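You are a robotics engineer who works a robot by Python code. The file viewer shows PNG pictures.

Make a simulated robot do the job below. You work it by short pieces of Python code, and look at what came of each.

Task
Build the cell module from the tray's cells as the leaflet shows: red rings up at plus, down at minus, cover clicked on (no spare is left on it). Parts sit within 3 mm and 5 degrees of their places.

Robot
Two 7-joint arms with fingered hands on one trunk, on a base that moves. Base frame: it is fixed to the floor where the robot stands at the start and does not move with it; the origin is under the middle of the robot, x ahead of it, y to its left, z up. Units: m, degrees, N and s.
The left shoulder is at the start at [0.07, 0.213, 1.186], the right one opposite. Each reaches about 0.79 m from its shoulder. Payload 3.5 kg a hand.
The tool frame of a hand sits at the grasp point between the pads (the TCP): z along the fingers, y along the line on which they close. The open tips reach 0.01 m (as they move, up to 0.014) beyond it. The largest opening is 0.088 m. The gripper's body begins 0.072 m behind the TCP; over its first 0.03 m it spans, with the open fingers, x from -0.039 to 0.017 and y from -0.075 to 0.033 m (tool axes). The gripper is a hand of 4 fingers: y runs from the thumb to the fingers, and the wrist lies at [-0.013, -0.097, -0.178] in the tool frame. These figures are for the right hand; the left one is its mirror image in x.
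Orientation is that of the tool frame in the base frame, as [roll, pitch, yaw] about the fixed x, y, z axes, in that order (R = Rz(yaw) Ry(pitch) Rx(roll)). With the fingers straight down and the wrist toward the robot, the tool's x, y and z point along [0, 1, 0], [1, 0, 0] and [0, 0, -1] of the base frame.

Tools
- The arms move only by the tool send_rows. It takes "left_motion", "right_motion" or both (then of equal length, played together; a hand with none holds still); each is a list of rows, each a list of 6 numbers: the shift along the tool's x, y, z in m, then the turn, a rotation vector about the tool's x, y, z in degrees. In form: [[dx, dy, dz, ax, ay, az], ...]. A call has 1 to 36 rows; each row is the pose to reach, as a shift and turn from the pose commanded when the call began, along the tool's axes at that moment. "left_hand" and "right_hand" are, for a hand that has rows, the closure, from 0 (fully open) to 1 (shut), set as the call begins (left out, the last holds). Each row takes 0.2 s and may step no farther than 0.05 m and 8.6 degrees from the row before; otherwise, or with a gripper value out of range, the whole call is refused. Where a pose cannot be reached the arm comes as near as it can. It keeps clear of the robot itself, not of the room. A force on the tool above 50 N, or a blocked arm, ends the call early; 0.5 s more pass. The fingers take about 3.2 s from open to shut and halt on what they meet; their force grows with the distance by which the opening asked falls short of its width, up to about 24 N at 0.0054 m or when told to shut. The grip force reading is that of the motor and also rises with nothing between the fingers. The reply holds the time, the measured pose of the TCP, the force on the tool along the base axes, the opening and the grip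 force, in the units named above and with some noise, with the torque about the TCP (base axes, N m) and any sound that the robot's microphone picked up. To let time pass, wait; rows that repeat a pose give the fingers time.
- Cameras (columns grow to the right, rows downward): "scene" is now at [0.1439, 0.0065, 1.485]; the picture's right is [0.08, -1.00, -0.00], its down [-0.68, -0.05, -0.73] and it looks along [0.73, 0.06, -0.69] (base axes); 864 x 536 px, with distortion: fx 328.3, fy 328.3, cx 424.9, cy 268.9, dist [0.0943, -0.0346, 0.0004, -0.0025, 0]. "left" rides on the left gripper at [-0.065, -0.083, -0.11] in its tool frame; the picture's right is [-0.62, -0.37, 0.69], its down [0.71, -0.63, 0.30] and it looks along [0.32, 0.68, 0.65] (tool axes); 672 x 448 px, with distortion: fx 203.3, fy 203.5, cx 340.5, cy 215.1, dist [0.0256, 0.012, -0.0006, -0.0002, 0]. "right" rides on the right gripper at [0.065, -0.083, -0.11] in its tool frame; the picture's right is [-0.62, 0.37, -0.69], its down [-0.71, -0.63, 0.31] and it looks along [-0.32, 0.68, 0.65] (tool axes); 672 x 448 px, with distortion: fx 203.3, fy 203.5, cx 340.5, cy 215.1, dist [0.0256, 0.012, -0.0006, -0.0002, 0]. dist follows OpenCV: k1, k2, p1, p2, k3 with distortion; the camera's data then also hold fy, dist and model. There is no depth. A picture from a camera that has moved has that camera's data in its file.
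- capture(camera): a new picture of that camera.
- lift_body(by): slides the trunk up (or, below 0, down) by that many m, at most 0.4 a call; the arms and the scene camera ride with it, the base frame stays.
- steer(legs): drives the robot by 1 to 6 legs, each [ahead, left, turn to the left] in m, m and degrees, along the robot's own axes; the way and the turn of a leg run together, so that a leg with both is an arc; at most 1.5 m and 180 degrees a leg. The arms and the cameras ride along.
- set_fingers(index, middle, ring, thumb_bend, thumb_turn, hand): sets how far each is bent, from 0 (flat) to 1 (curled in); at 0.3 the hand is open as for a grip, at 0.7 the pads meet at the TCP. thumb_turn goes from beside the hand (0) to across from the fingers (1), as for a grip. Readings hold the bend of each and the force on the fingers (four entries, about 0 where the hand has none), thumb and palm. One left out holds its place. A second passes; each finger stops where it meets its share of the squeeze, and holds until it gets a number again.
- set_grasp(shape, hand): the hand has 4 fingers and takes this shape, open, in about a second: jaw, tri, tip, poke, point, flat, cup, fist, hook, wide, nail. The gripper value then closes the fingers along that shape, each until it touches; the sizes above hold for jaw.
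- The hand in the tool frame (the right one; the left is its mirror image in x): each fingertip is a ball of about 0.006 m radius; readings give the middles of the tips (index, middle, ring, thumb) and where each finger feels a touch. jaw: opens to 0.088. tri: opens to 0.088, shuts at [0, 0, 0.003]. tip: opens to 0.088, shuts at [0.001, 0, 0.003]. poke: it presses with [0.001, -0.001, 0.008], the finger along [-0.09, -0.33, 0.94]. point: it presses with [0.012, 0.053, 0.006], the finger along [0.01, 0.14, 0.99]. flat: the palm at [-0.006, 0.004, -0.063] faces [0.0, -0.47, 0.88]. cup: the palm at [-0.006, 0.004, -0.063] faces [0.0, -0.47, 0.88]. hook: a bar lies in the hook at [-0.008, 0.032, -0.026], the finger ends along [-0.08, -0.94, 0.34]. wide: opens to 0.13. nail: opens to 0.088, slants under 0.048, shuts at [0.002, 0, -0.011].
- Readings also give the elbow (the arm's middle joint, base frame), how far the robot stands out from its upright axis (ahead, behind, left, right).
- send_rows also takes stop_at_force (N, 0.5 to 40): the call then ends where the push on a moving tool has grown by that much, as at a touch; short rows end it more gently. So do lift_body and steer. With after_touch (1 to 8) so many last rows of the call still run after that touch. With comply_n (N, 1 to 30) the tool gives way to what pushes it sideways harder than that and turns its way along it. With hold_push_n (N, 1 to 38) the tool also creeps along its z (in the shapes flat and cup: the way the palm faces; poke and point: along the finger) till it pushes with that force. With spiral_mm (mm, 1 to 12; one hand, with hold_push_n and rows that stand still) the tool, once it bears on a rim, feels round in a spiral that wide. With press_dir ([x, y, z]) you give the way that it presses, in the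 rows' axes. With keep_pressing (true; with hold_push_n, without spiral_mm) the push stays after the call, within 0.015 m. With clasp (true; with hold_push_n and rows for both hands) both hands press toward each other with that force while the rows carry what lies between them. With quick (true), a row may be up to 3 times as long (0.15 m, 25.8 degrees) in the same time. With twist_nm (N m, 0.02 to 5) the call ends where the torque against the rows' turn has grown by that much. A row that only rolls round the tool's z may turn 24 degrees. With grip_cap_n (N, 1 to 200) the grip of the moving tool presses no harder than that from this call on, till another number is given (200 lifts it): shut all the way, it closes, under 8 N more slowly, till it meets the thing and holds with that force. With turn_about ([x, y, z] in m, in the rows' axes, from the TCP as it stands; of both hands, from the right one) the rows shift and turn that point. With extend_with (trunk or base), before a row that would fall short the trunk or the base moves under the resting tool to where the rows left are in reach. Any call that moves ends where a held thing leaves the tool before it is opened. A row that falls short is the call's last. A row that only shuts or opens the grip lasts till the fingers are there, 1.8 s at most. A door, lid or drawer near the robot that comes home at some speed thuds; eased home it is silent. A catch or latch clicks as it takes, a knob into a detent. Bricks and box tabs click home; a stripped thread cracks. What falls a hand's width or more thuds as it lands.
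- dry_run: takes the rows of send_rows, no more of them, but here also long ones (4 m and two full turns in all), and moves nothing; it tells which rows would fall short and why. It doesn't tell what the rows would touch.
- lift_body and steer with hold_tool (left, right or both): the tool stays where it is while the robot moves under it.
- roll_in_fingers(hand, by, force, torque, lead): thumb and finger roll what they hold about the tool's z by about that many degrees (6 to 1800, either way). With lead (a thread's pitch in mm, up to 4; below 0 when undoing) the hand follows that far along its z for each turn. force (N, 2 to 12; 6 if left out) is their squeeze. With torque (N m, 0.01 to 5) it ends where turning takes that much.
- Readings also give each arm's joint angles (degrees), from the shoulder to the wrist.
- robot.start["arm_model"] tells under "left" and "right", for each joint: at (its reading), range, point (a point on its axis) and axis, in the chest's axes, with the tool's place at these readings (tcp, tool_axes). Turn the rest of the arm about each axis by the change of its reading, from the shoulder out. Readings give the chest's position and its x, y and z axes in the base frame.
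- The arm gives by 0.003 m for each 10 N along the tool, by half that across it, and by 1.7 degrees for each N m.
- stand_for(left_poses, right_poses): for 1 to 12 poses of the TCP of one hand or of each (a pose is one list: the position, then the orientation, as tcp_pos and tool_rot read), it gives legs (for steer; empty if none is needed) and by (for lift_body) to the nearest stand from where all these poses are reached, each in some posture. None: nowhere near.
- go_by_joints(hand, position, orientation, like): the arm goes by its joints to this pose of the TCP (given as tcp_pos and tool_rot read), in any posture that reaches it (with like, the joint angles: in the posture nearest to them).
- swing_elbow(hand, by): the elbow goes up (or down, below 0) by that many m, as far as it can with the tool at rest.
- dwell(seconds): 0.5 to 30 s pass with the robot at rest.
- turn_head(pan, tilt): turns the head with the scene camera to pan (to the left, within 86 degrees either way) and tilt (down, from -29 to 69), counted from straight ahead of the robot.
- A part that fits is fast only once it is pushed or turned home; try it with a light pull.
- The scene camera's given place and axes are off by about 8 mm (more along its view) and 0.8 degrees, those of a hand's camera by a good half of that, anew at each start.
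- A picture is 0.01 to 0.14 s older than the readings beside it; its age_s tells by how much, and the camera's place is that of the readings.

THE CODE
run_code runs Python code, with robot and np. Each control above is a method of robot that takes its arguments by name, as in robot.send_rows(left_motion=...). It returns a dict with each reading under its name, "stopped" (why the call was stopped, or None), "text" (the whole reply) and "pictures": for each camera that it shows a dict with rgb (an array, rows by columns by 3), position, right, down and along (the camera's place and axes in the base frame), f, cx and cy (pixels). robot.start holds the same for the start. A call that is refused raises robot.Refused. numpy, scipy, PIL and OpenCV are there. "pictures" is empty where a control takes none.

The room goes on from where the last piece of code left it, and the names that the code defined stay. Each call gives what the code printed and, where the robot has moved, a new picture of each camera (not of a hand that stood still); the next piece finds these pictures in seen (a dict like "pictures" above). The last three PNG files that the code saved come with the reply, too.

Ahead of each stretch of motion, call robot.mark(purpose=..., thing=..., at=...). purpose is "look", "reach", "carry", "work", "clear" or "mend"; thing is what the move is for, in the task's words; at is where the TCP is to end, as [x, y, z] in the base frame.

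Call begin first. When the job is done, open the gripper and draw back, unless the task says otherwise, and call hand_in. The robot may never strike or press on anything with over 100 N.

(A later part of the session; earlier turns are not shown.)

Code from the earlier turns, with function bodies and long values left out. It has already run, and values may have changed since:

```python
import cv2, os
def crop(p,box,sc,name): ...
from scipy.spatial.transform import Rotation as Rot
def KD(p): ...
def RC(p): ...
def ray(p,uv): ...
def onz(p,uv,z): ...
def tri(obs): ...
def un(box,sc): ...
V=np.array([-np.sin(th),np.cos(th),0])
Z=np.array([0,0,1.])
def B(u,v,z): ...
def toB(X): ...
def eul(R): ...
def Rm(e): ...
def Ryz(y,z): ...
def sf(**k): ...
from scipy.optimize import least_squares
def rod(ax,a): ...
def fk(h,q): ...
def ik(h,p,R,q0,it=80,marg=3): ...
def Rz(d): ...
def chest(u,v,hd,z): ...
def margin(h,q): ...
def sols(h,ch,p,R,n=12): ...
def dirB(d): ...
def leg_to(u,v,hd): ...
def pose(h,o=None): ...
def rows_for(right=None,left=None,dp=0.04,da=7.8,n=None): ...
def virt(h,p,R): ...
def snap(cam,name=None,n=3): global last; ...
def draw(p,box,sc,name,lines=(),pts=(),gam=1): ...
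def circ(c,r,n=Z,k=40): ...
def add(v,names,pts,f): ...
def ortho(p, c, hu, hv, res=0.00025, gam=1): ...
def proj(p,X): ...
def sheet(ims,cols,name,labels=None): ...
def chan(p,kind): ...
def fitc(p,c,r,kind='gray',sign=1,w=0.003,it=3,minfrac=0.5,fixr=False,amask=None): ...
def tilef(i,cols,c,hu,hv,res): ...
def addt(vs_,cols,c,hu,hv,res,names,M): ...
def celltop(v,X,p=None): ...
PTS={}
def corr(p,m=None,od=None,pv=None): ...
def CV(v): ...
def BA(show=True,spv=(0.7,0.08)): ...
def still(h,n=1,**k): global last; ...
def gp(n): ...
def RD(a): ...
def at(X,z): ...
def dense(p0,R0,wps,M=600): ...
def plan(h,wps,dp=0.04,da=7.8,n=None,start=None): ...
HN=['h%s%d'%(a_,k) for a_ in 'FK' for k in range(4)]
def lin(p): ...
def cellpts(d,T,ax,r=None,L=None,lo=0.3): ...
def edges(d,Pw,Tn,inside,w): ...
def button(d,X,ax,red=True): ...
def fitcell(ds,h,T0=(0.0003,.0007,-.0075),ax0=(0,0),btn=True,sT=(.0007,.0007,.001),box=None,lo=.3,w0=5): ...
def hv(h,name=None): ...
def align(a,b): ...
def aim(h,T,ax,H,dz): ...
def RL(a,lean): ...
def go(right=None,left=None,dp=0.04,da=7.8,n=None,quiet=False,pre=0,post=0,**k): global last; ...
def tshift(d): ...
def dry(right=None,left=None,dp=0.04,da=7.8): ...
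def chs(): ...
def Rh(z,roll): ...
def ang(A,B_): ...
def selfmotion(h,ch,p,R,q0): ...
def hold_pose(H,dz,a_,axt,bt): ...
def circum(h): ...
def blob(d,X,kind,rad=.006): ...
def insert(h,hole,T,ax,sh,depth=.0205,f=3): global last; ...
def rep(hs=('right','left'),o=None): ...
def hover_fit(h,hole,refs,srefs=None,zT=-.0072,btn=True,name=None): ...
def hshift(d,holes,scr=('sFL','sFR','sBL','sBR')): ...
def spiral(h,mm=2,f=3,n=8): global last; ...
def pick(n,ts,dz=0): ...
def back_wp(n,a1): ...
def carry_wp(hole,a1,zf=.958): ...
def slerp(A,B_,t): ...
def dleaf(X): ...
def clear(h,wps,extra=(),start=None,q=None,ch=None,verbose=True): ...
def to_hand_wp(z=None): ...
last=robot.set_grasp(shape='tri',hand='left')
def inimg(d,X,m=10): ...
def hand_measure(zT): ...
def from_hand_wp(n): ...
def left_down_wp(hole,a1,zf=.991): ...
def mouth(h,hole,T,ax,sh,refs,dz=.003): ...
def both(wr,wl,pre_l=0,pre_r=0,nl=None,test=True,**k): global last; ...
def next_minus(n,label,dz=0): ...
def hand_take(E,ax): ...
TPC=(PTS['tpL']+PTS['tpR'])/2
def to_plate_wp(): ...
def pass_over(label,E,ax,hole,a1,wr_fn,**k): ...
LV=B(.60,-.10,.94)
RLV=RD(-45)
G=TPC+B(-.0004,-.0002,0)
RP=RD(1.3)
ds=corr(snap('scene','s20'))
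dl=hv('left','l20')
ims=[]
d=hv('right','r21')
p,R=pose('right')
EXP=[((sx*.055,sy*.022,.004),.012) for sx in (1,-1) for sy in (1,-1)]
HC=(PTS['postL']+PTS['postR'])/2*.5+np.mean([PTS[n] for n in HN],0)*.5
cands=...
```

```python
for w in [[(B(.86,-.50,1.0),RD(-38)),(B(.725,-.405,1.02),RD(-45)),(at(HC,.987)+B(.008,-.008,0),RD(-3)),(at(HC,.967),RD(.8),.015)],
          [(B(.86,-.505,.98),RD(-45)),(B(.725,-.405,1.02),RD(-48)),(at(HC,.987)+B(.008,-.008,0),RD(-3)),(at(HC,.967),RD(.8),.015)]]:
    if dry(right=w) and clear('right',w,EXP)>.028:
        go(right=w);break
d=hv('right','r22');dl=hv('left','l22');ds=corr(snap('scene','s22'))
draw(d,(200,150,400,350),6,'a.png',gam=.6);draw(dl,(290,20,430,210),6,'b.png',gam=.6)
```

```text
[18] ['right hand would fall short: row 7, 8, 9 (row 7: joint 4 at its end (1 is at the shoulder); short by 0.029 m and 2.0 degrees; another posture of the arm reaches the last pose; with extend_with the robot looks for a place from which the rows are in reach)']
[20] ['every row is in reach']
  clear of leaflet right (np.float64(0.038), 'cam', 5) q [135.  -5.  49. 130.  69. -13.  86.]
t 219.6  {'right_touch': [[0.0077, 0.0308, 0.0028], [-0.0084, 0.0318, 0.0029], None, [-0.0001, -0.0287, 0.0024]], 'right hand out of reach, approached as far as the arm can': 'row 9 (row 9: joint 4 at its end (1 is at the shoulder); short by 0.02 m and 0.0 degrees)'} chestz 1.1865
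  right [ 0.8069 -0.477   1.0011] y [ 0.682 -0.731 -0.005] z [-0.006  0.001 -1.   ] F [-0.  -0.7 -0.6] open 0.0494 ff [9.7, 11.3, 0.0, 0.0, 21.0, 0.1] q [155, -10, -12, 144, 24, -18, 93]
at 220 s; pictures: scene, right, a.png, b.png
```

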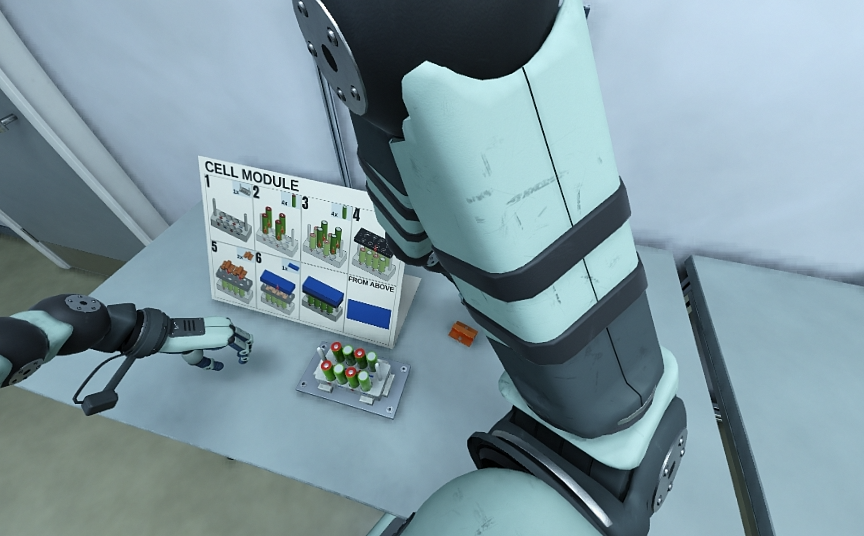

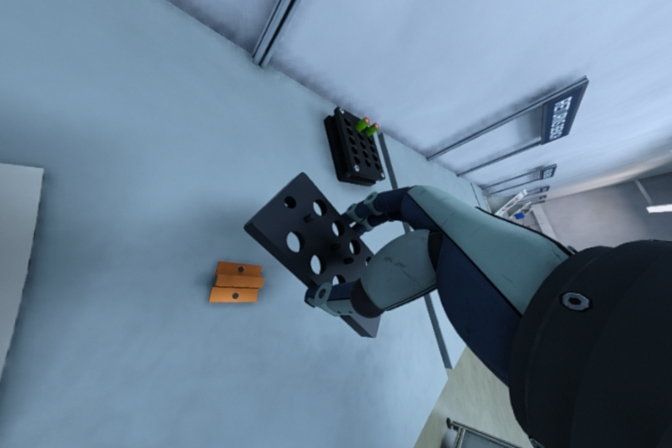

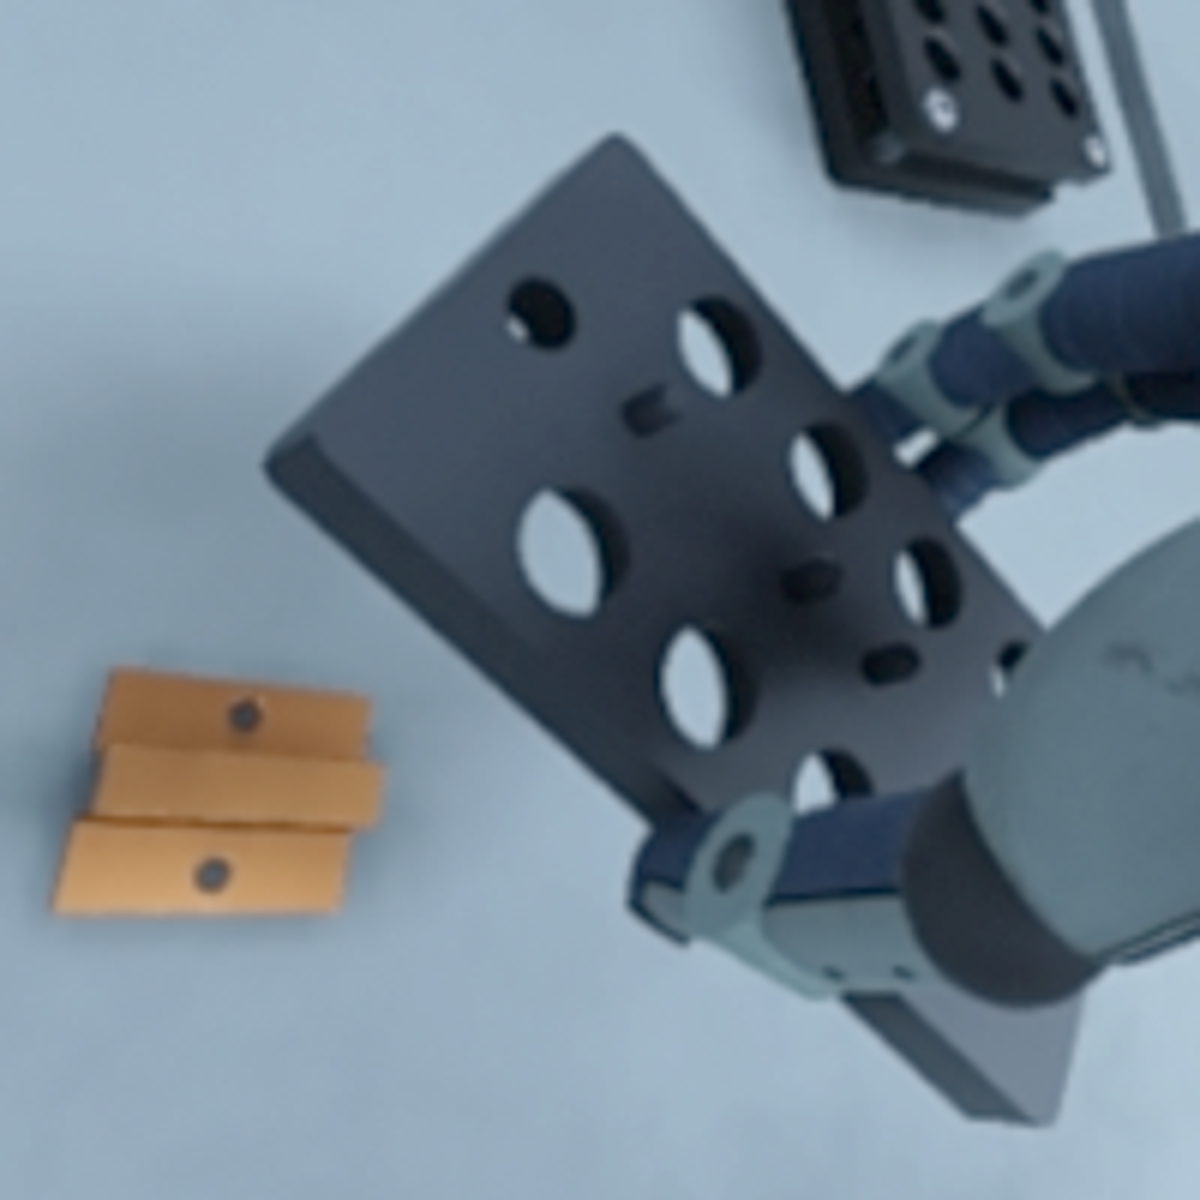

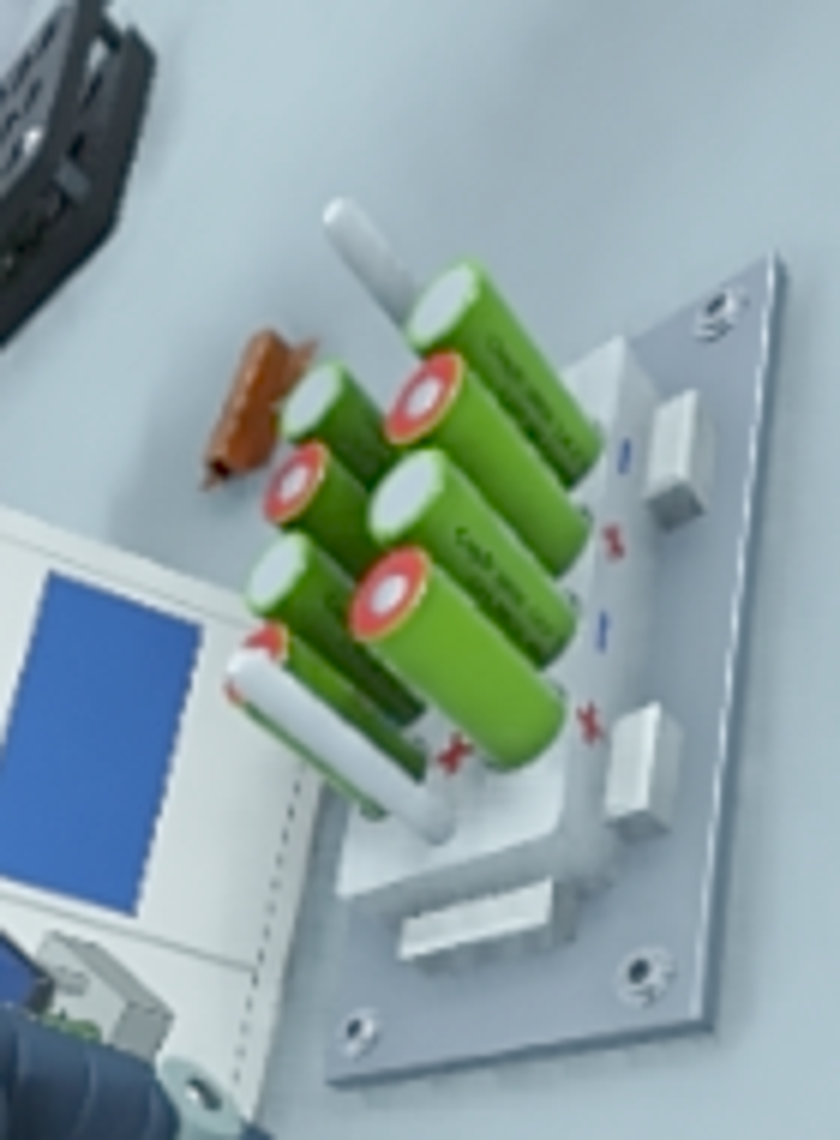

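```python
for w in [[(B(.75,-.41,1.02),RD(-55)),(B(.685,-.33,1.005),RD(-33)),(at(HC,.985)+B(.004,-.004,0),RD(-3)),(at(HC,.967),RD(.8),.015)],
          [(B(.745,-.415,1.03),RD(-60)),(B(.68,-.33,1.005),RD(-35)),(at(HC,.985)+B(.004,-.004,0),RD(-3)),(at(HC,.967),RD(.8),.015)]]:
    if dry(right=w) and clear('right',w,EXP)>.025:
        go(right=w);break
d=hv('right','r23');dl=hv('left','l23');ds=corr(snap('scene','s23'))
draw(d,(170,150,400,350),6,'a.png',gam=.6);draw(dl,(280,10,430,210),6,'b.png',gam=.6);draw(ds,(280,320,420,425),9,'c.png',gam=.6)
```

```text
[12] ['every row is in reach']
  clear of leaflet right (np.float64(0.031), 'hand5', 3) q [136.  -5.  48. 130.  67. -13.  86.]
t 223.1  {'right_touch': [[0.0067, 0.0305, 0.0043], [-0.0072, 0.0311, 0.0035], None, [-0.0002, -0.0291, 0.0026]]} chestz 1.1851
  right [ 0.6548 -0.2802  0.966 ] y [1.    0.016 0.   ] z [ 0.  0. -1.] F [ 0.4  0.1 -1.4] open 0.0497 ff [10.2, 11.3, 0.0, 0.0, 21.6, 0.0] q [144, -13, 41, 131, 53, -15, 88]
at 223 s; pictures: scene, right, a.png, b.png, c.png
```

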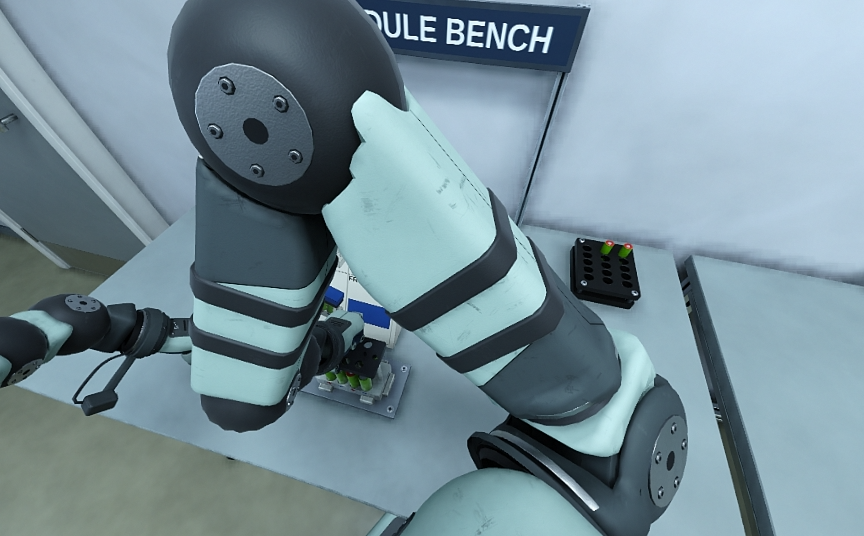

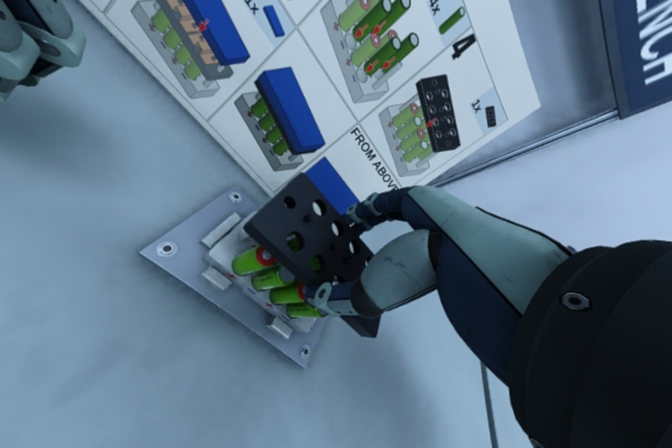

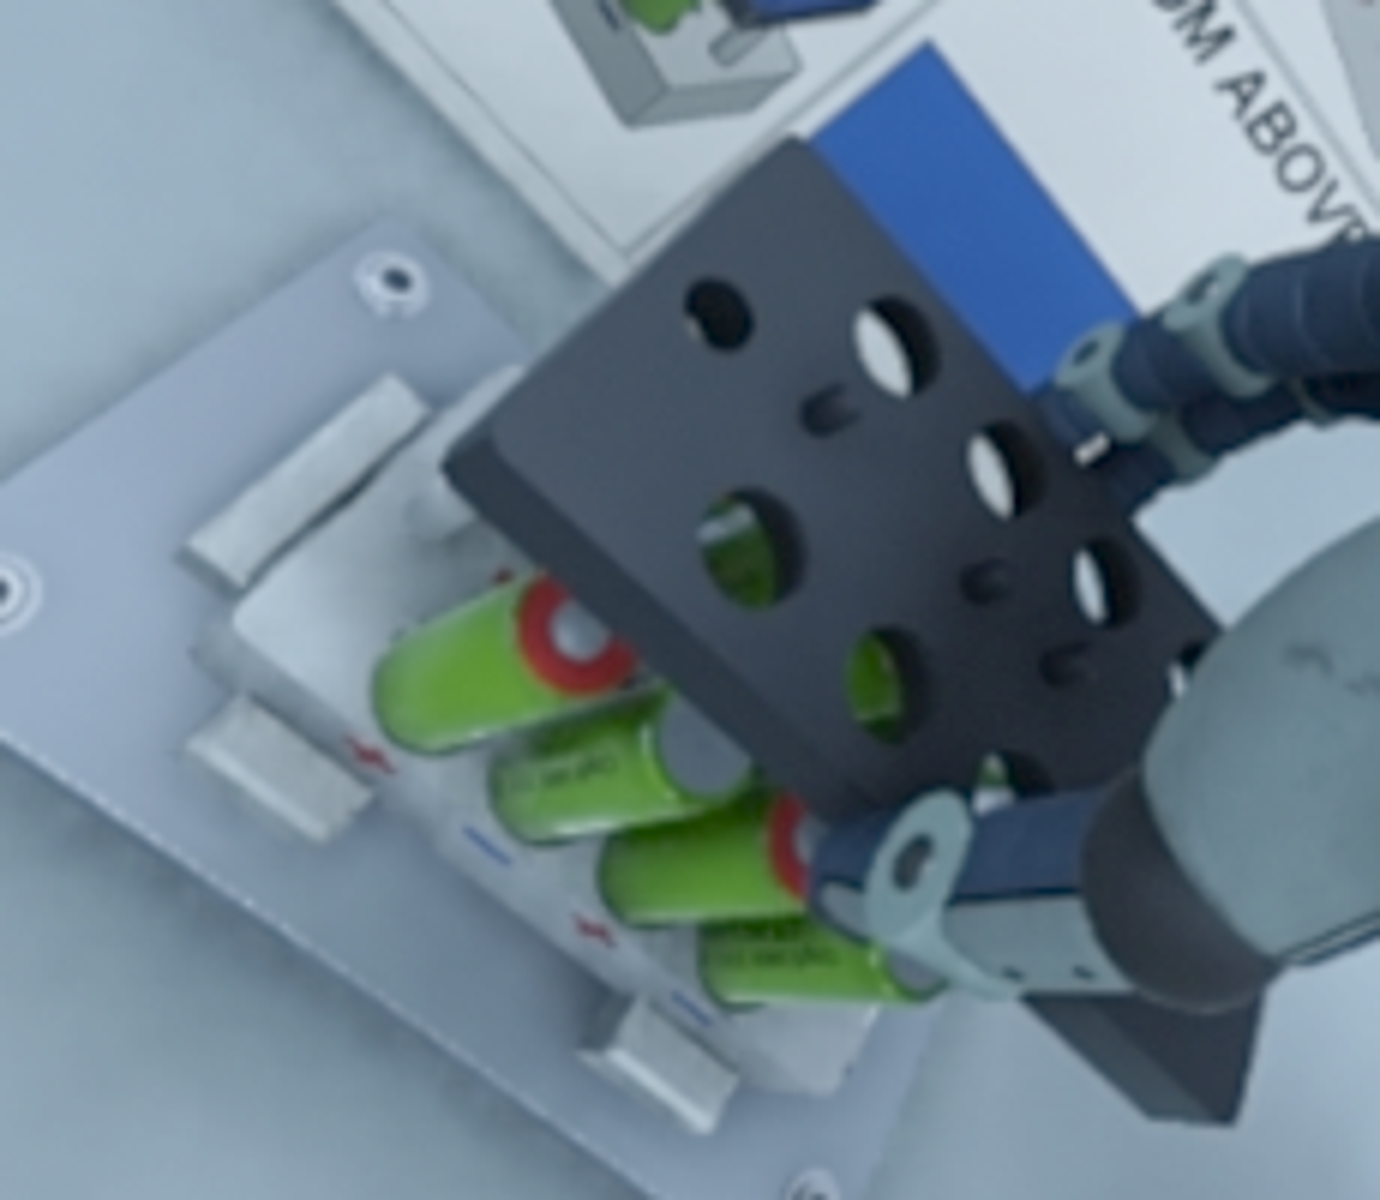

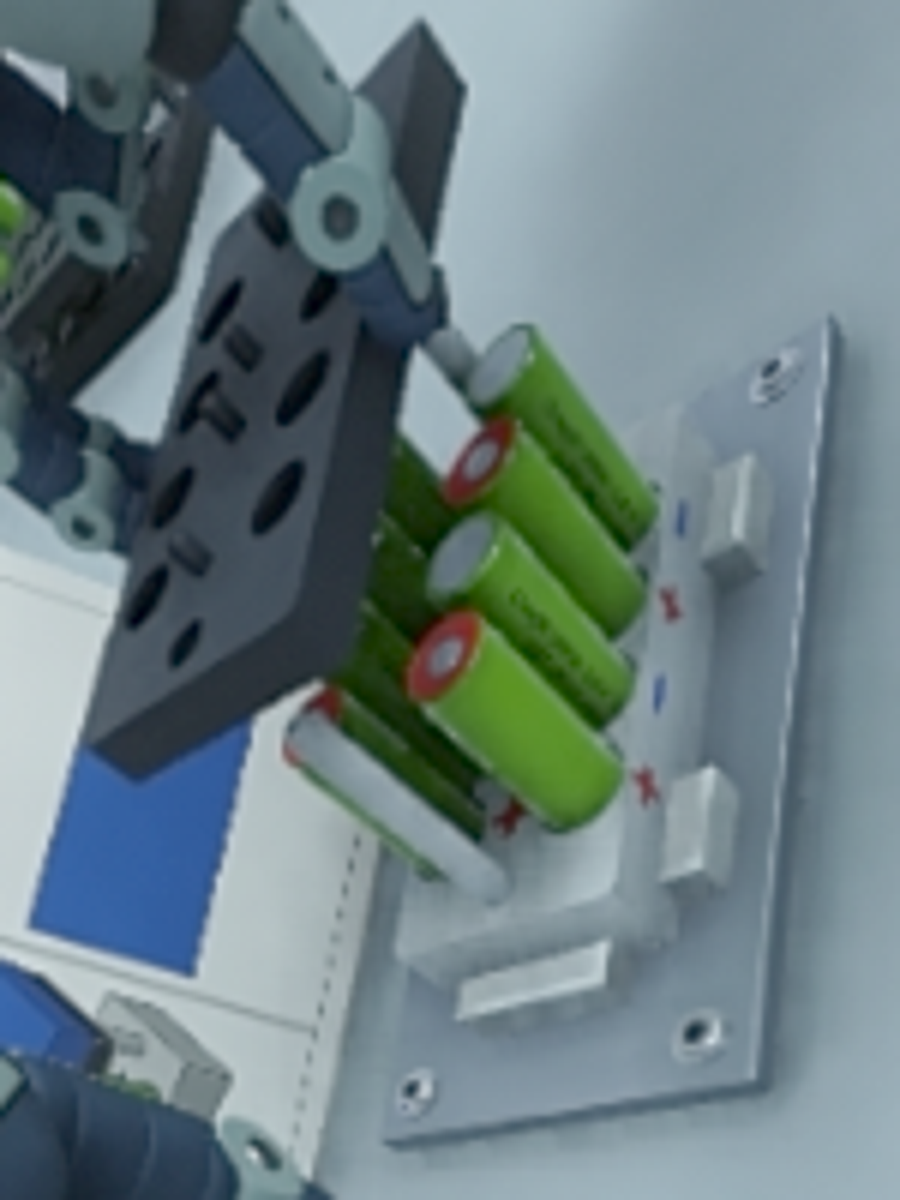

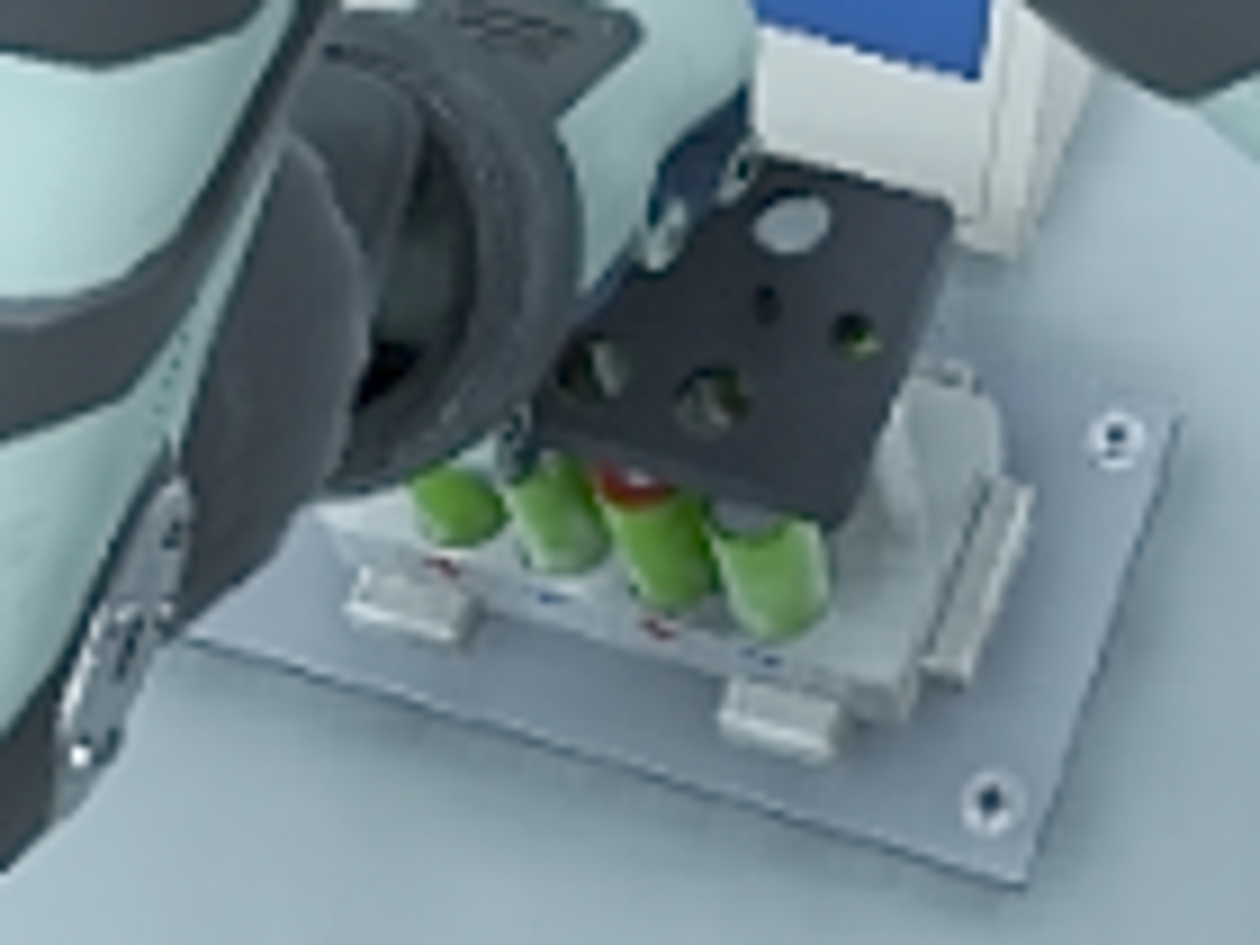

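```python
HYAW=0.55;RH=Rz(17.4+HYAW);HC=at(HC,0.)
def HL(a_,b_,z): return HC+RH@np.array([a_,b_,z])
COL=[.03375,.01125,-.01125,-.03375]
WIN={('%s%d'%(r_,k)):np.array([a_,COL[k],0]) for r_,a_ in (('F',-.018),('K',.018)) for k in range(4)};WIN.update(L=np.array([0,.0531,0]),R=np.array([0,-.0531,0]))
for n,w in WIN.items():
    if len(n)==2:PTS['c'+n]=HL(w[0],w[1],.9272)
def jointfit(views,x0,prior=(20,20,20,5,5,5),spv=(1.,.2)):
    # views: list of (cam, [(name,uv)] fixed refs, [(local,uv)] part points)
    def part(x): return HL(*(x[:3]*1e-3)),RH@Rot.from_rotvec(x[3:6],degrees=True).as_matrix()
    x0=np.array(x0,float)
    def res(x,det=False):
        c,R=part(x);r=[(x[:6]-x0)/np.array(prior)];cams=[]
        for i,(d,refs,pts) in enumerate(views):
            m=x[6+6*i:12+6*i];dd=corr(d,m);cams.append(dd);r.append(m/np.repeat(spv,3))
            r.append(np.ravel([proj(dd,PTS[n])[0]-uv for n,uv in refs])/.3);r.append(np.ravel([proj(dd,c+R@w)[0]-uv for w,uv in pts])/.3)
        return (r,cams) if det else np.concatenate(r)
    o=least_squares(res,np.r_[x0,np.zeros(6*len(views))],loss='soft_l1',f_scale=1.5);r,cams=res(o.x,True);sd=np.sqrt(np.diag(np.linalg.inv(o.jac.T@o.jac)))
    print('part',np.round(o.x[:6],2),'sd',np.round(sd[:6],2))
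    for i in range(len(views)):print('  cam',np.round(o.x[6+6*i:12+6*i],2),'refs',np.round(r[2+3*i]*.3,1),'pts',np.round(r[3+3*i]*.3,1))
    return (*part(o.x),cams)
def scr(d,names): return [(n,proj(d,blob(d,PTS[n],'dark',.004))[0]) for n in names]
a=un((170,150),6);b=un((280,10),6);c=un((280,320),9)
A=lambda f,**k:[(n,np.array(f(*q))) for n,q in k.items()]
Wn=lambda f,**k:[(WIN[n],np.array(f(*q))) for n,q in k.items()]
LREF=A(b,sFL=(697,1033),sBL=(412,1089),sFR=(774,368),cF0=(444,657),cF2=(480,461),cF1=(462,557),cF3=(499,367),plus1=(509,817))
RPL=Wn(a,L=(718,315),K0=(896,347),K1=(1006,470),K2=(1106,582),F0=(750,551),F1=(887,686))
vw=[(d,scr(d,['sFL','sFR','sBL'])+A(a,cF0=(580,632)),RPL),
    (dl,LREF,Wn(b,L=(185,644),F0=(278,499),F1=(303,388),K0=(146,598),K1=(171,498),K3=(219,310))),
    (ds,scr(ds,['sFR','sBR']),Wn(c,R=(855,333),F3=(714,398),F2=(594,367)))]
cP,RPl,cams=jointfit(vw,[0,0,968.6,0,0,0])
def rect(c,R,a_,b_,z=0): return np.array([c+R@np.array([sa*a_,sb*b_,z]) for sa,sb in ((1,1),(1,-1),(-1,-1),(-1,1),(1,1))])
def plate_lines(c,R): return [rect(c,R,.029,.061),rect(c,R,.029,.061,-.012)]+[circ(c+R@w,.0063 if len(n)==2 else .0042,R[:,2]) for n,w in WIN.items()]
PL=[circ(HL(0,sb*.0531,z),.0035) for sb in (1,-1) for z in (.881,.943)]
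draw(cams[0],(170,150,400,350),6,'a.png',plate_lines(cP,RPl)+PL,gam=.6);draw(cams[1],(280,10,430,210),6,'b.png',plate_lines(cP,RPl)+PL,gam=.6);draw(cams[2],(280,320,420,425),9,'c.png',plate_lines(cP,RPl)+PL,gam=.6)
```

```text
part [  0.16   1.62 968.9    0.56   0.05   0.5 ] sd [0.29 0.27 0.29 0.3  0.39 0.21]
  cam [ 1.    1.02 -1.66  0.07  0.11 -0.01] refs [ 0.1 -0.1 -0.2 -0.2 -0.1  0.1 -0.5  0.1] pts [-0.8  0.2  0.2 -0.2  0.2 -0.1  0.3  0.1  0.   0.   0.3  0. ]
  cam [ 1.78 -1.44  0.66 -0.02  0.1   0.14] refs [-0.7  0.2 -0.1  0.2 -0.5  0.2  0.2 -0.2  0.2 -0.3  0.3 -0.3 -0.2 -0.1  0.7 -0.2] pts [-0.1  0.2 -0.1 -0.1 -0.   0.1  0.  -0.   0.2  0.1  0.1  0.3]
  cam [-0.25  0.42 -0.09 -0.   -0.04 -0.17] refs [ 0.2 -0.2  0.1 -0.1] pts [-0.1  0.2 -0.2  0.2  0.   0. ]
at 223 s; pictures: a.png, b.png, c.png
```

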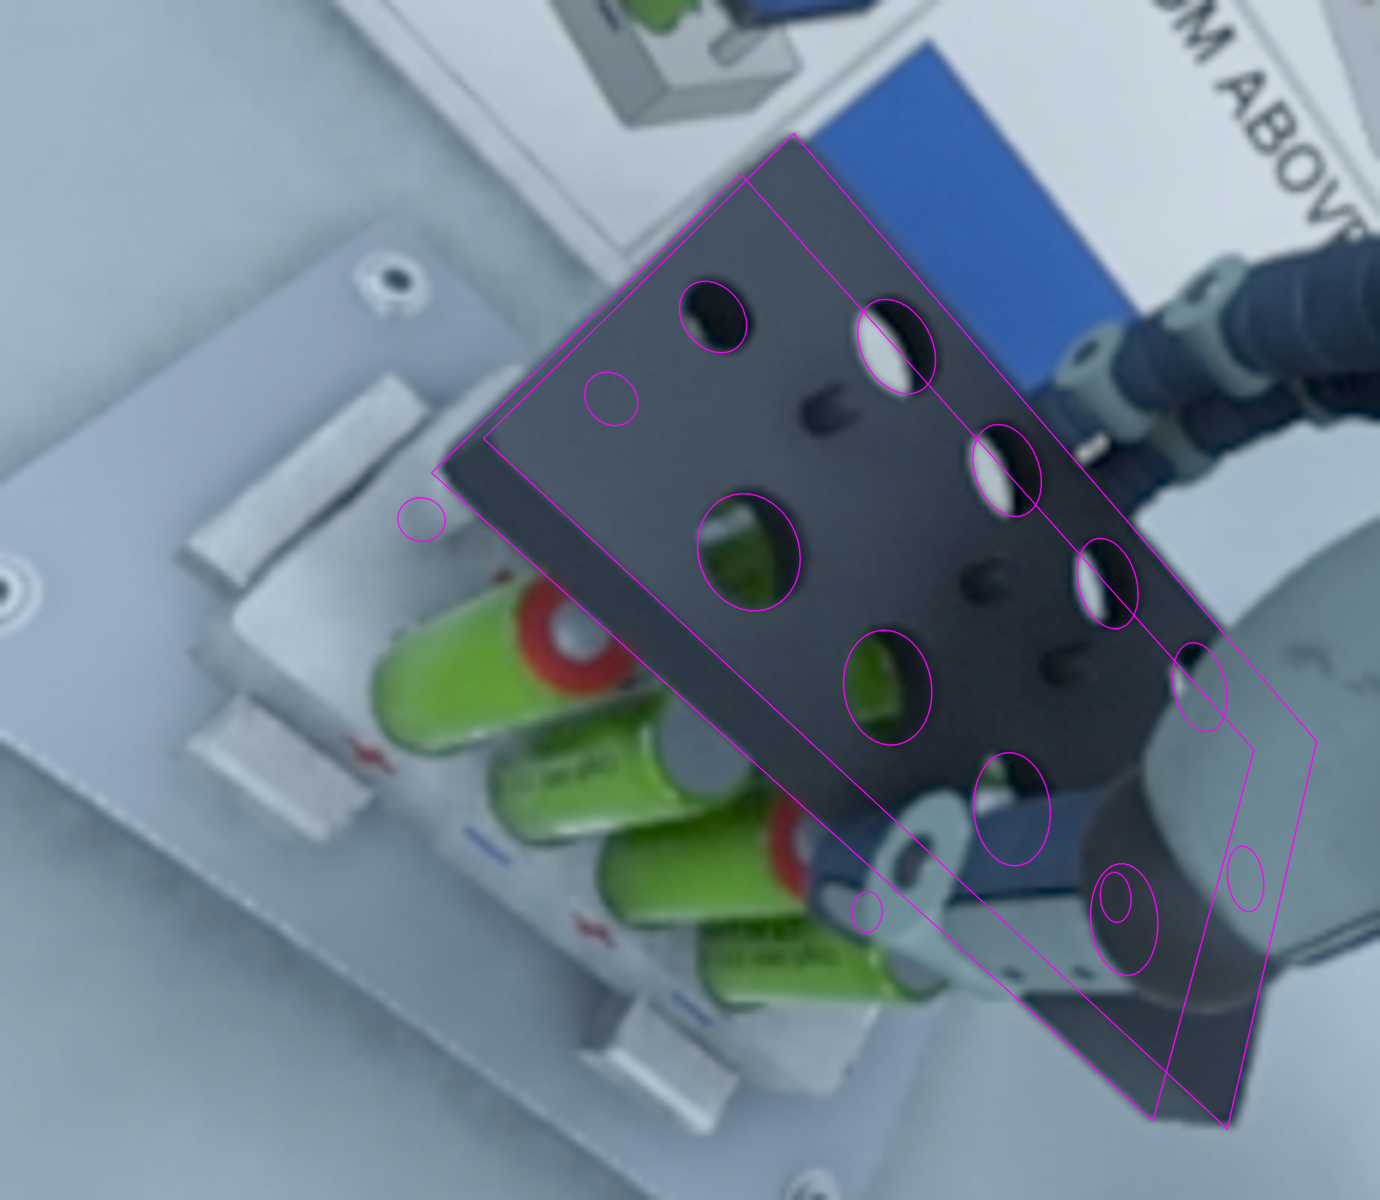

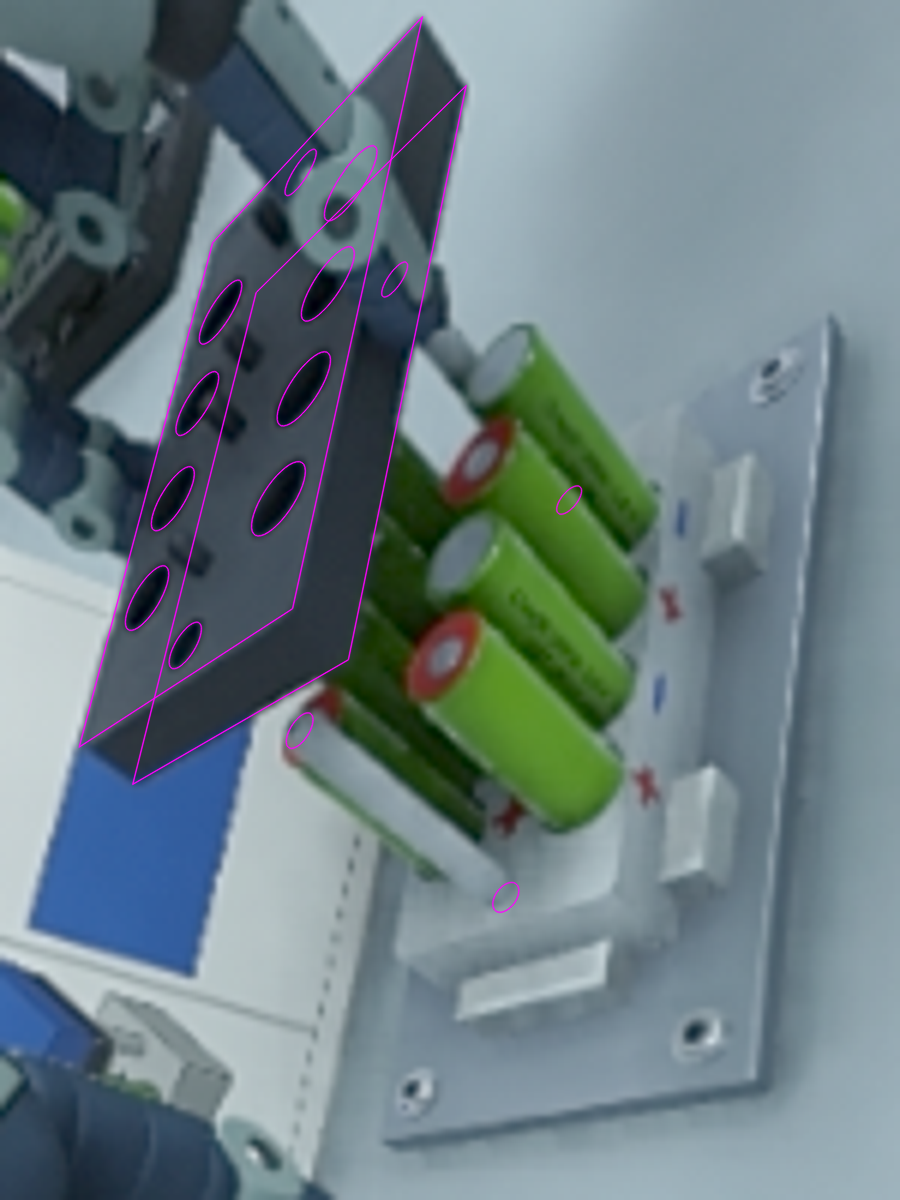

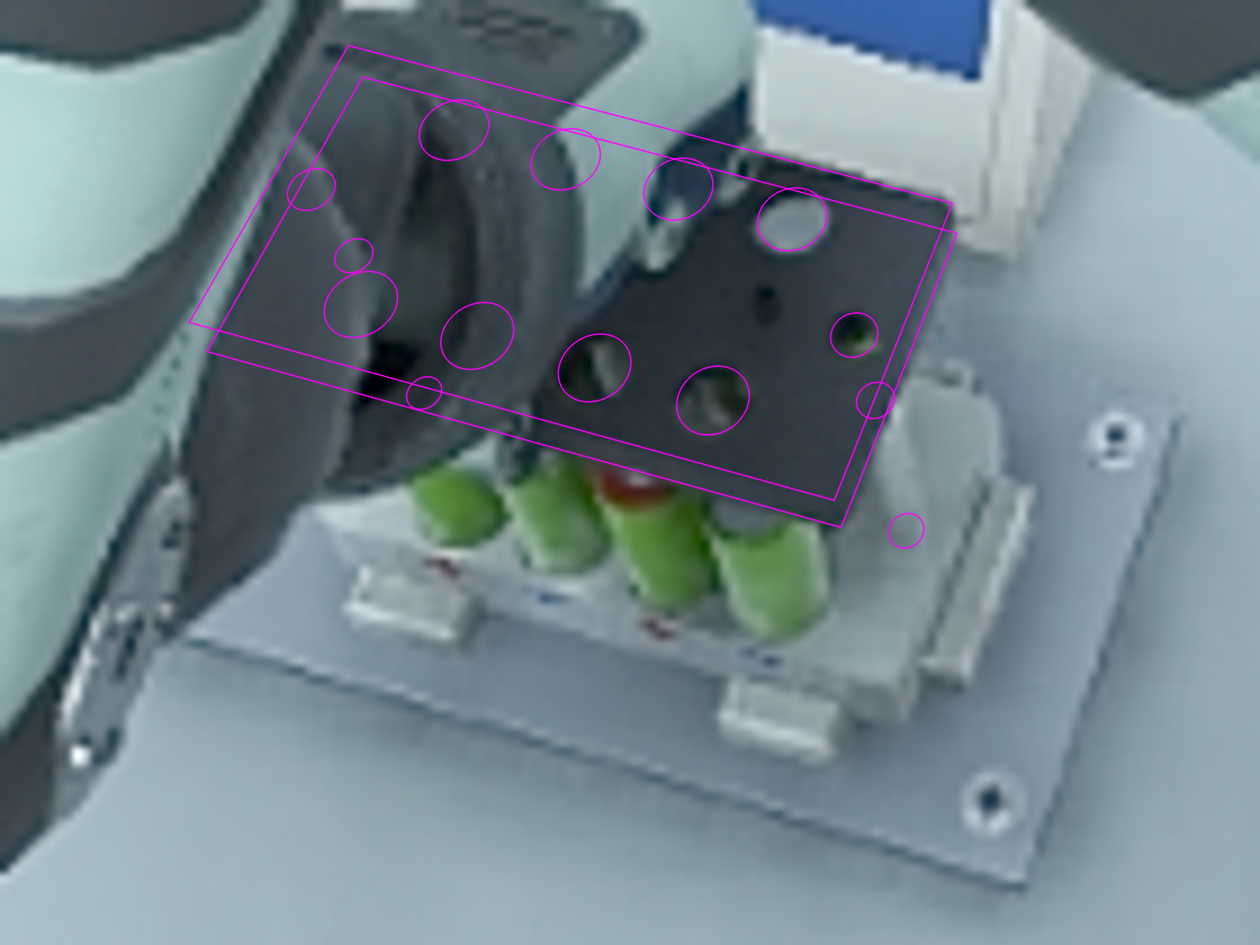

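```python
def move_part(h,c,R,ct,Rt):
    p,Rh_=pose(h);Q=Rt@R.T;return ct+Q@(p-c),Q@Rh_
def track(h,p0,R0,c,R):
    p,Rh_=pose(h);Q=Rh_@R0.T;return p+Q@(c-p0),Q@R
def autowin(dd,c,R,names):
    out=[]
    for n in names:
        o=fitc(dd,c+R@WIN[n],.0063 if len(n)==2 else .0042,'gray',1,w=.003,minfrac=.6)
        if o and o[2]<.4: out.append((WIN[n],proj(dd,o[0])[0]))
    return out
p0,R0=pose('right')
go(right=[move_part('right',cP,RPl,HL(0,0,.961),RH)],dp=.004)
cP,RPl=track('right',p0,R0,cP,RPl)
d=hv('right');dl=dict(dl,rgb=snap('left')['rgb']);ds=corr(snap('scene'))
vw=[(d,scr(d,['sFL','sFR','sBL']),RPL),(dl,LREF,autowin(dict(cams[1],rgb=dl['rgb']),cP,RPl,['L','F0','F1','K0','K1','K3']))]
cP,RPl,cams=jointfit(vw,[0,0,961,0,0,0],prior=(20,20,20,.5,.5,.5))
draw(cams[1],(280,10,430,210),6,'b.png',plate_lines(cP,RPl),gam=.6)
```

```text
t 224.2  {'right_touch': [[0.0064, 0.0309, 0.0037], [-0.0069, 0.0312, 0.0034], None, [-0.0001, -0.0289, 0.0023]]} chestz 1.1853
  right [ 0.6538 -0.2821  0.9585] y [1.    0.007 0.003] z [ 0.004 -0.01  -1.   ] F [-0.1 -0.5 -0.3] open 0.0497 ff [10.4, 11.3, 0.0, 0.1, 21.6, 0.0] q [140, -11, 43, 130, 58, -14, 88]
part [  0.09   0.66 962.02   0.16   0.05  -0.15] sd [0.39 0.39 0.33 0.25 0.31 0.2 ]
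  cam [ 1.49 -0.41 -1.48  0.08  0.04  0.01] refs [-0.  -0.  -0.2 -0.2 -0.1  0.3] pts [-0.7  0.   0.2 -0.2  0.2  0.   0.2  0.2 -0.  -0.1  0.2  0. ]
  cam [ 2.21 -1.47  0.44 -0.04  0.01  0.15] refs [-0.8  0.2 -0.1  0.2 -0.5  0.2  0.1 -0.2  0.1 -0.3  0.2 -0.2 -0.2 -0.1  0.7 -0.2] pts [-0.1  0.1  0.  -0.1  0.2 -0.1  0.   0.1  0.1  0.1  0.1  0.2]
at 224 s; pictures: scene, right, b.png
```

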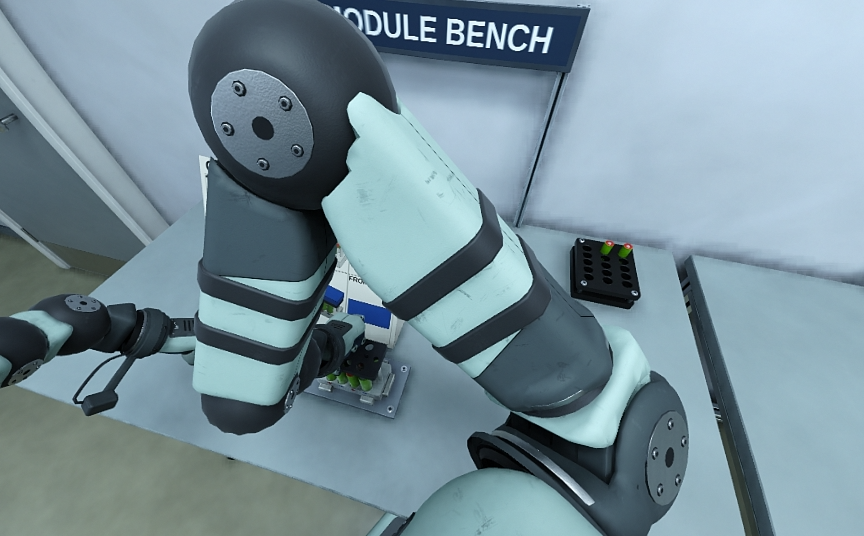

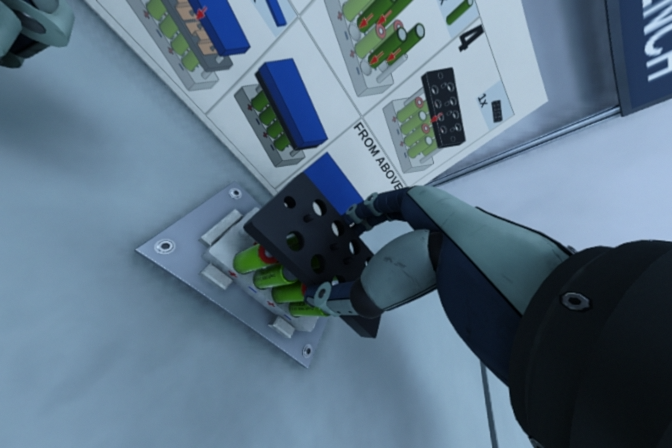

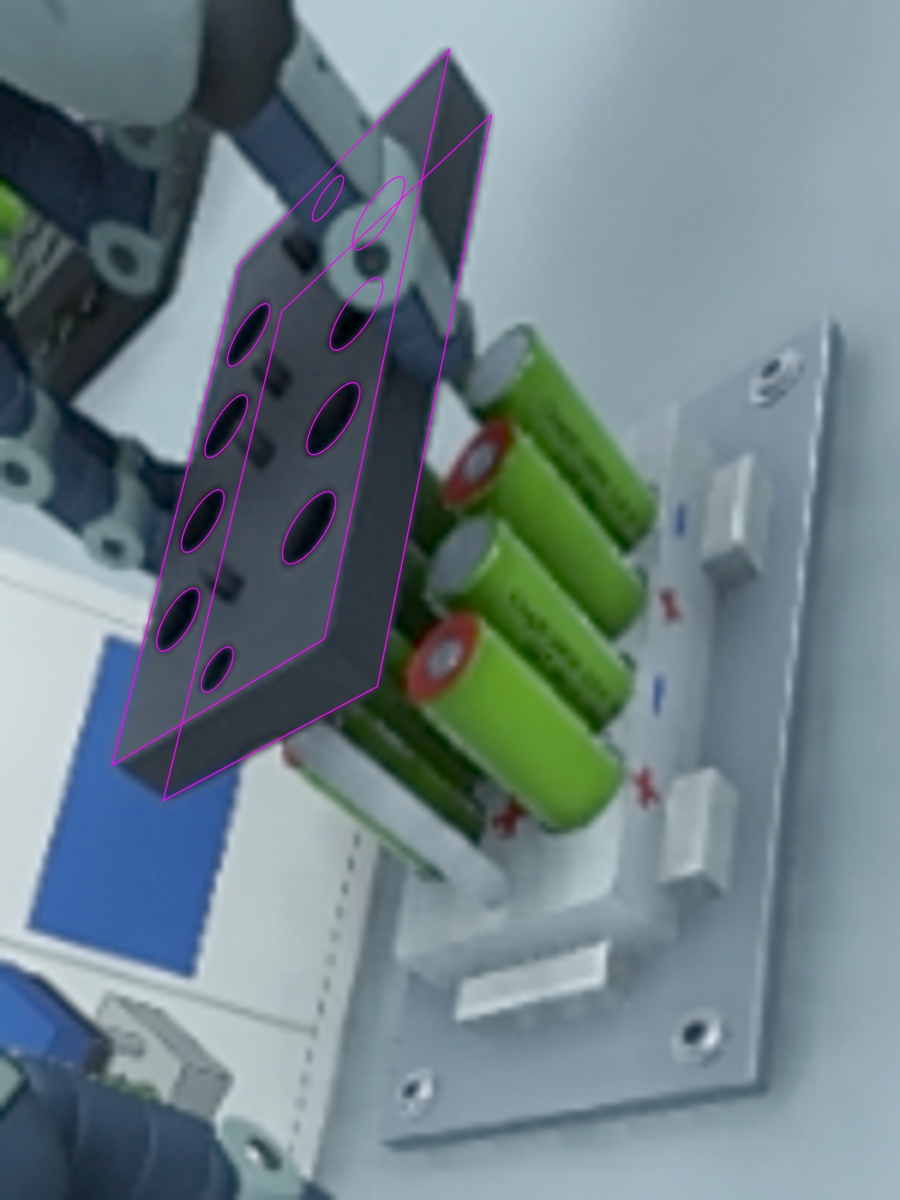

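```python
def down(h,exy,zs,**k):
    global last
    p,R=pose(h);last=robot.send_rows(**{h+'_motion':[[float(x) for x in R.T@(exy-z*Z)]+[0,0,0] for z in zs]},**k);rep([h]);print('  went',toB(pose(h)[0]-p)*1e3,'torque',toB(last[h+'_torque']))
p0,R0=pose('right')
down('right',-.0005*V,np.r_[.002,np.linspace(.006,.033,7)],stop_at_force=6)
cP,RPl=track('right',p0,R0,cP,RPl);print(cP[2])
d=hv('right');dl=dict(dl,rgb=snap('left')['rgb'])
draw(dict(cams[1],rgb=dl['rgb']),(280,10,430,210),6,'b.png',plate_lines(cP,RPl),gam=.6);draw(d,(170,150,400,350),6,'a.png',gam=.6)
```

```text
t 226.2  {'right_touch': [[0.0079, 0.0306, 0.0041], [-0.0072, 0.0308, 0.0027], None, [0.0008, -0.0289, 0.0023]]} chestz 1.1857
  right [ 0.6531 -0.2821  0.9273] y [1.    0.005 0.003] z [ 0.004 -0.01  -1.   ] F [ 1.6 -0.1 -0.9] open 0.0494 ff [9.9, 12.1, 0.0, 0.0, 21.7, 0.0] q [132, -12, 43, 129, 61, -9, 90]
  went [ -0.6324  -0.0114 -31.2   ] torque [ 0.009   0.0286 -0.03  ]
0.9308170705729942
at 226 s; pictures: scene, right, b.png, a.png
```

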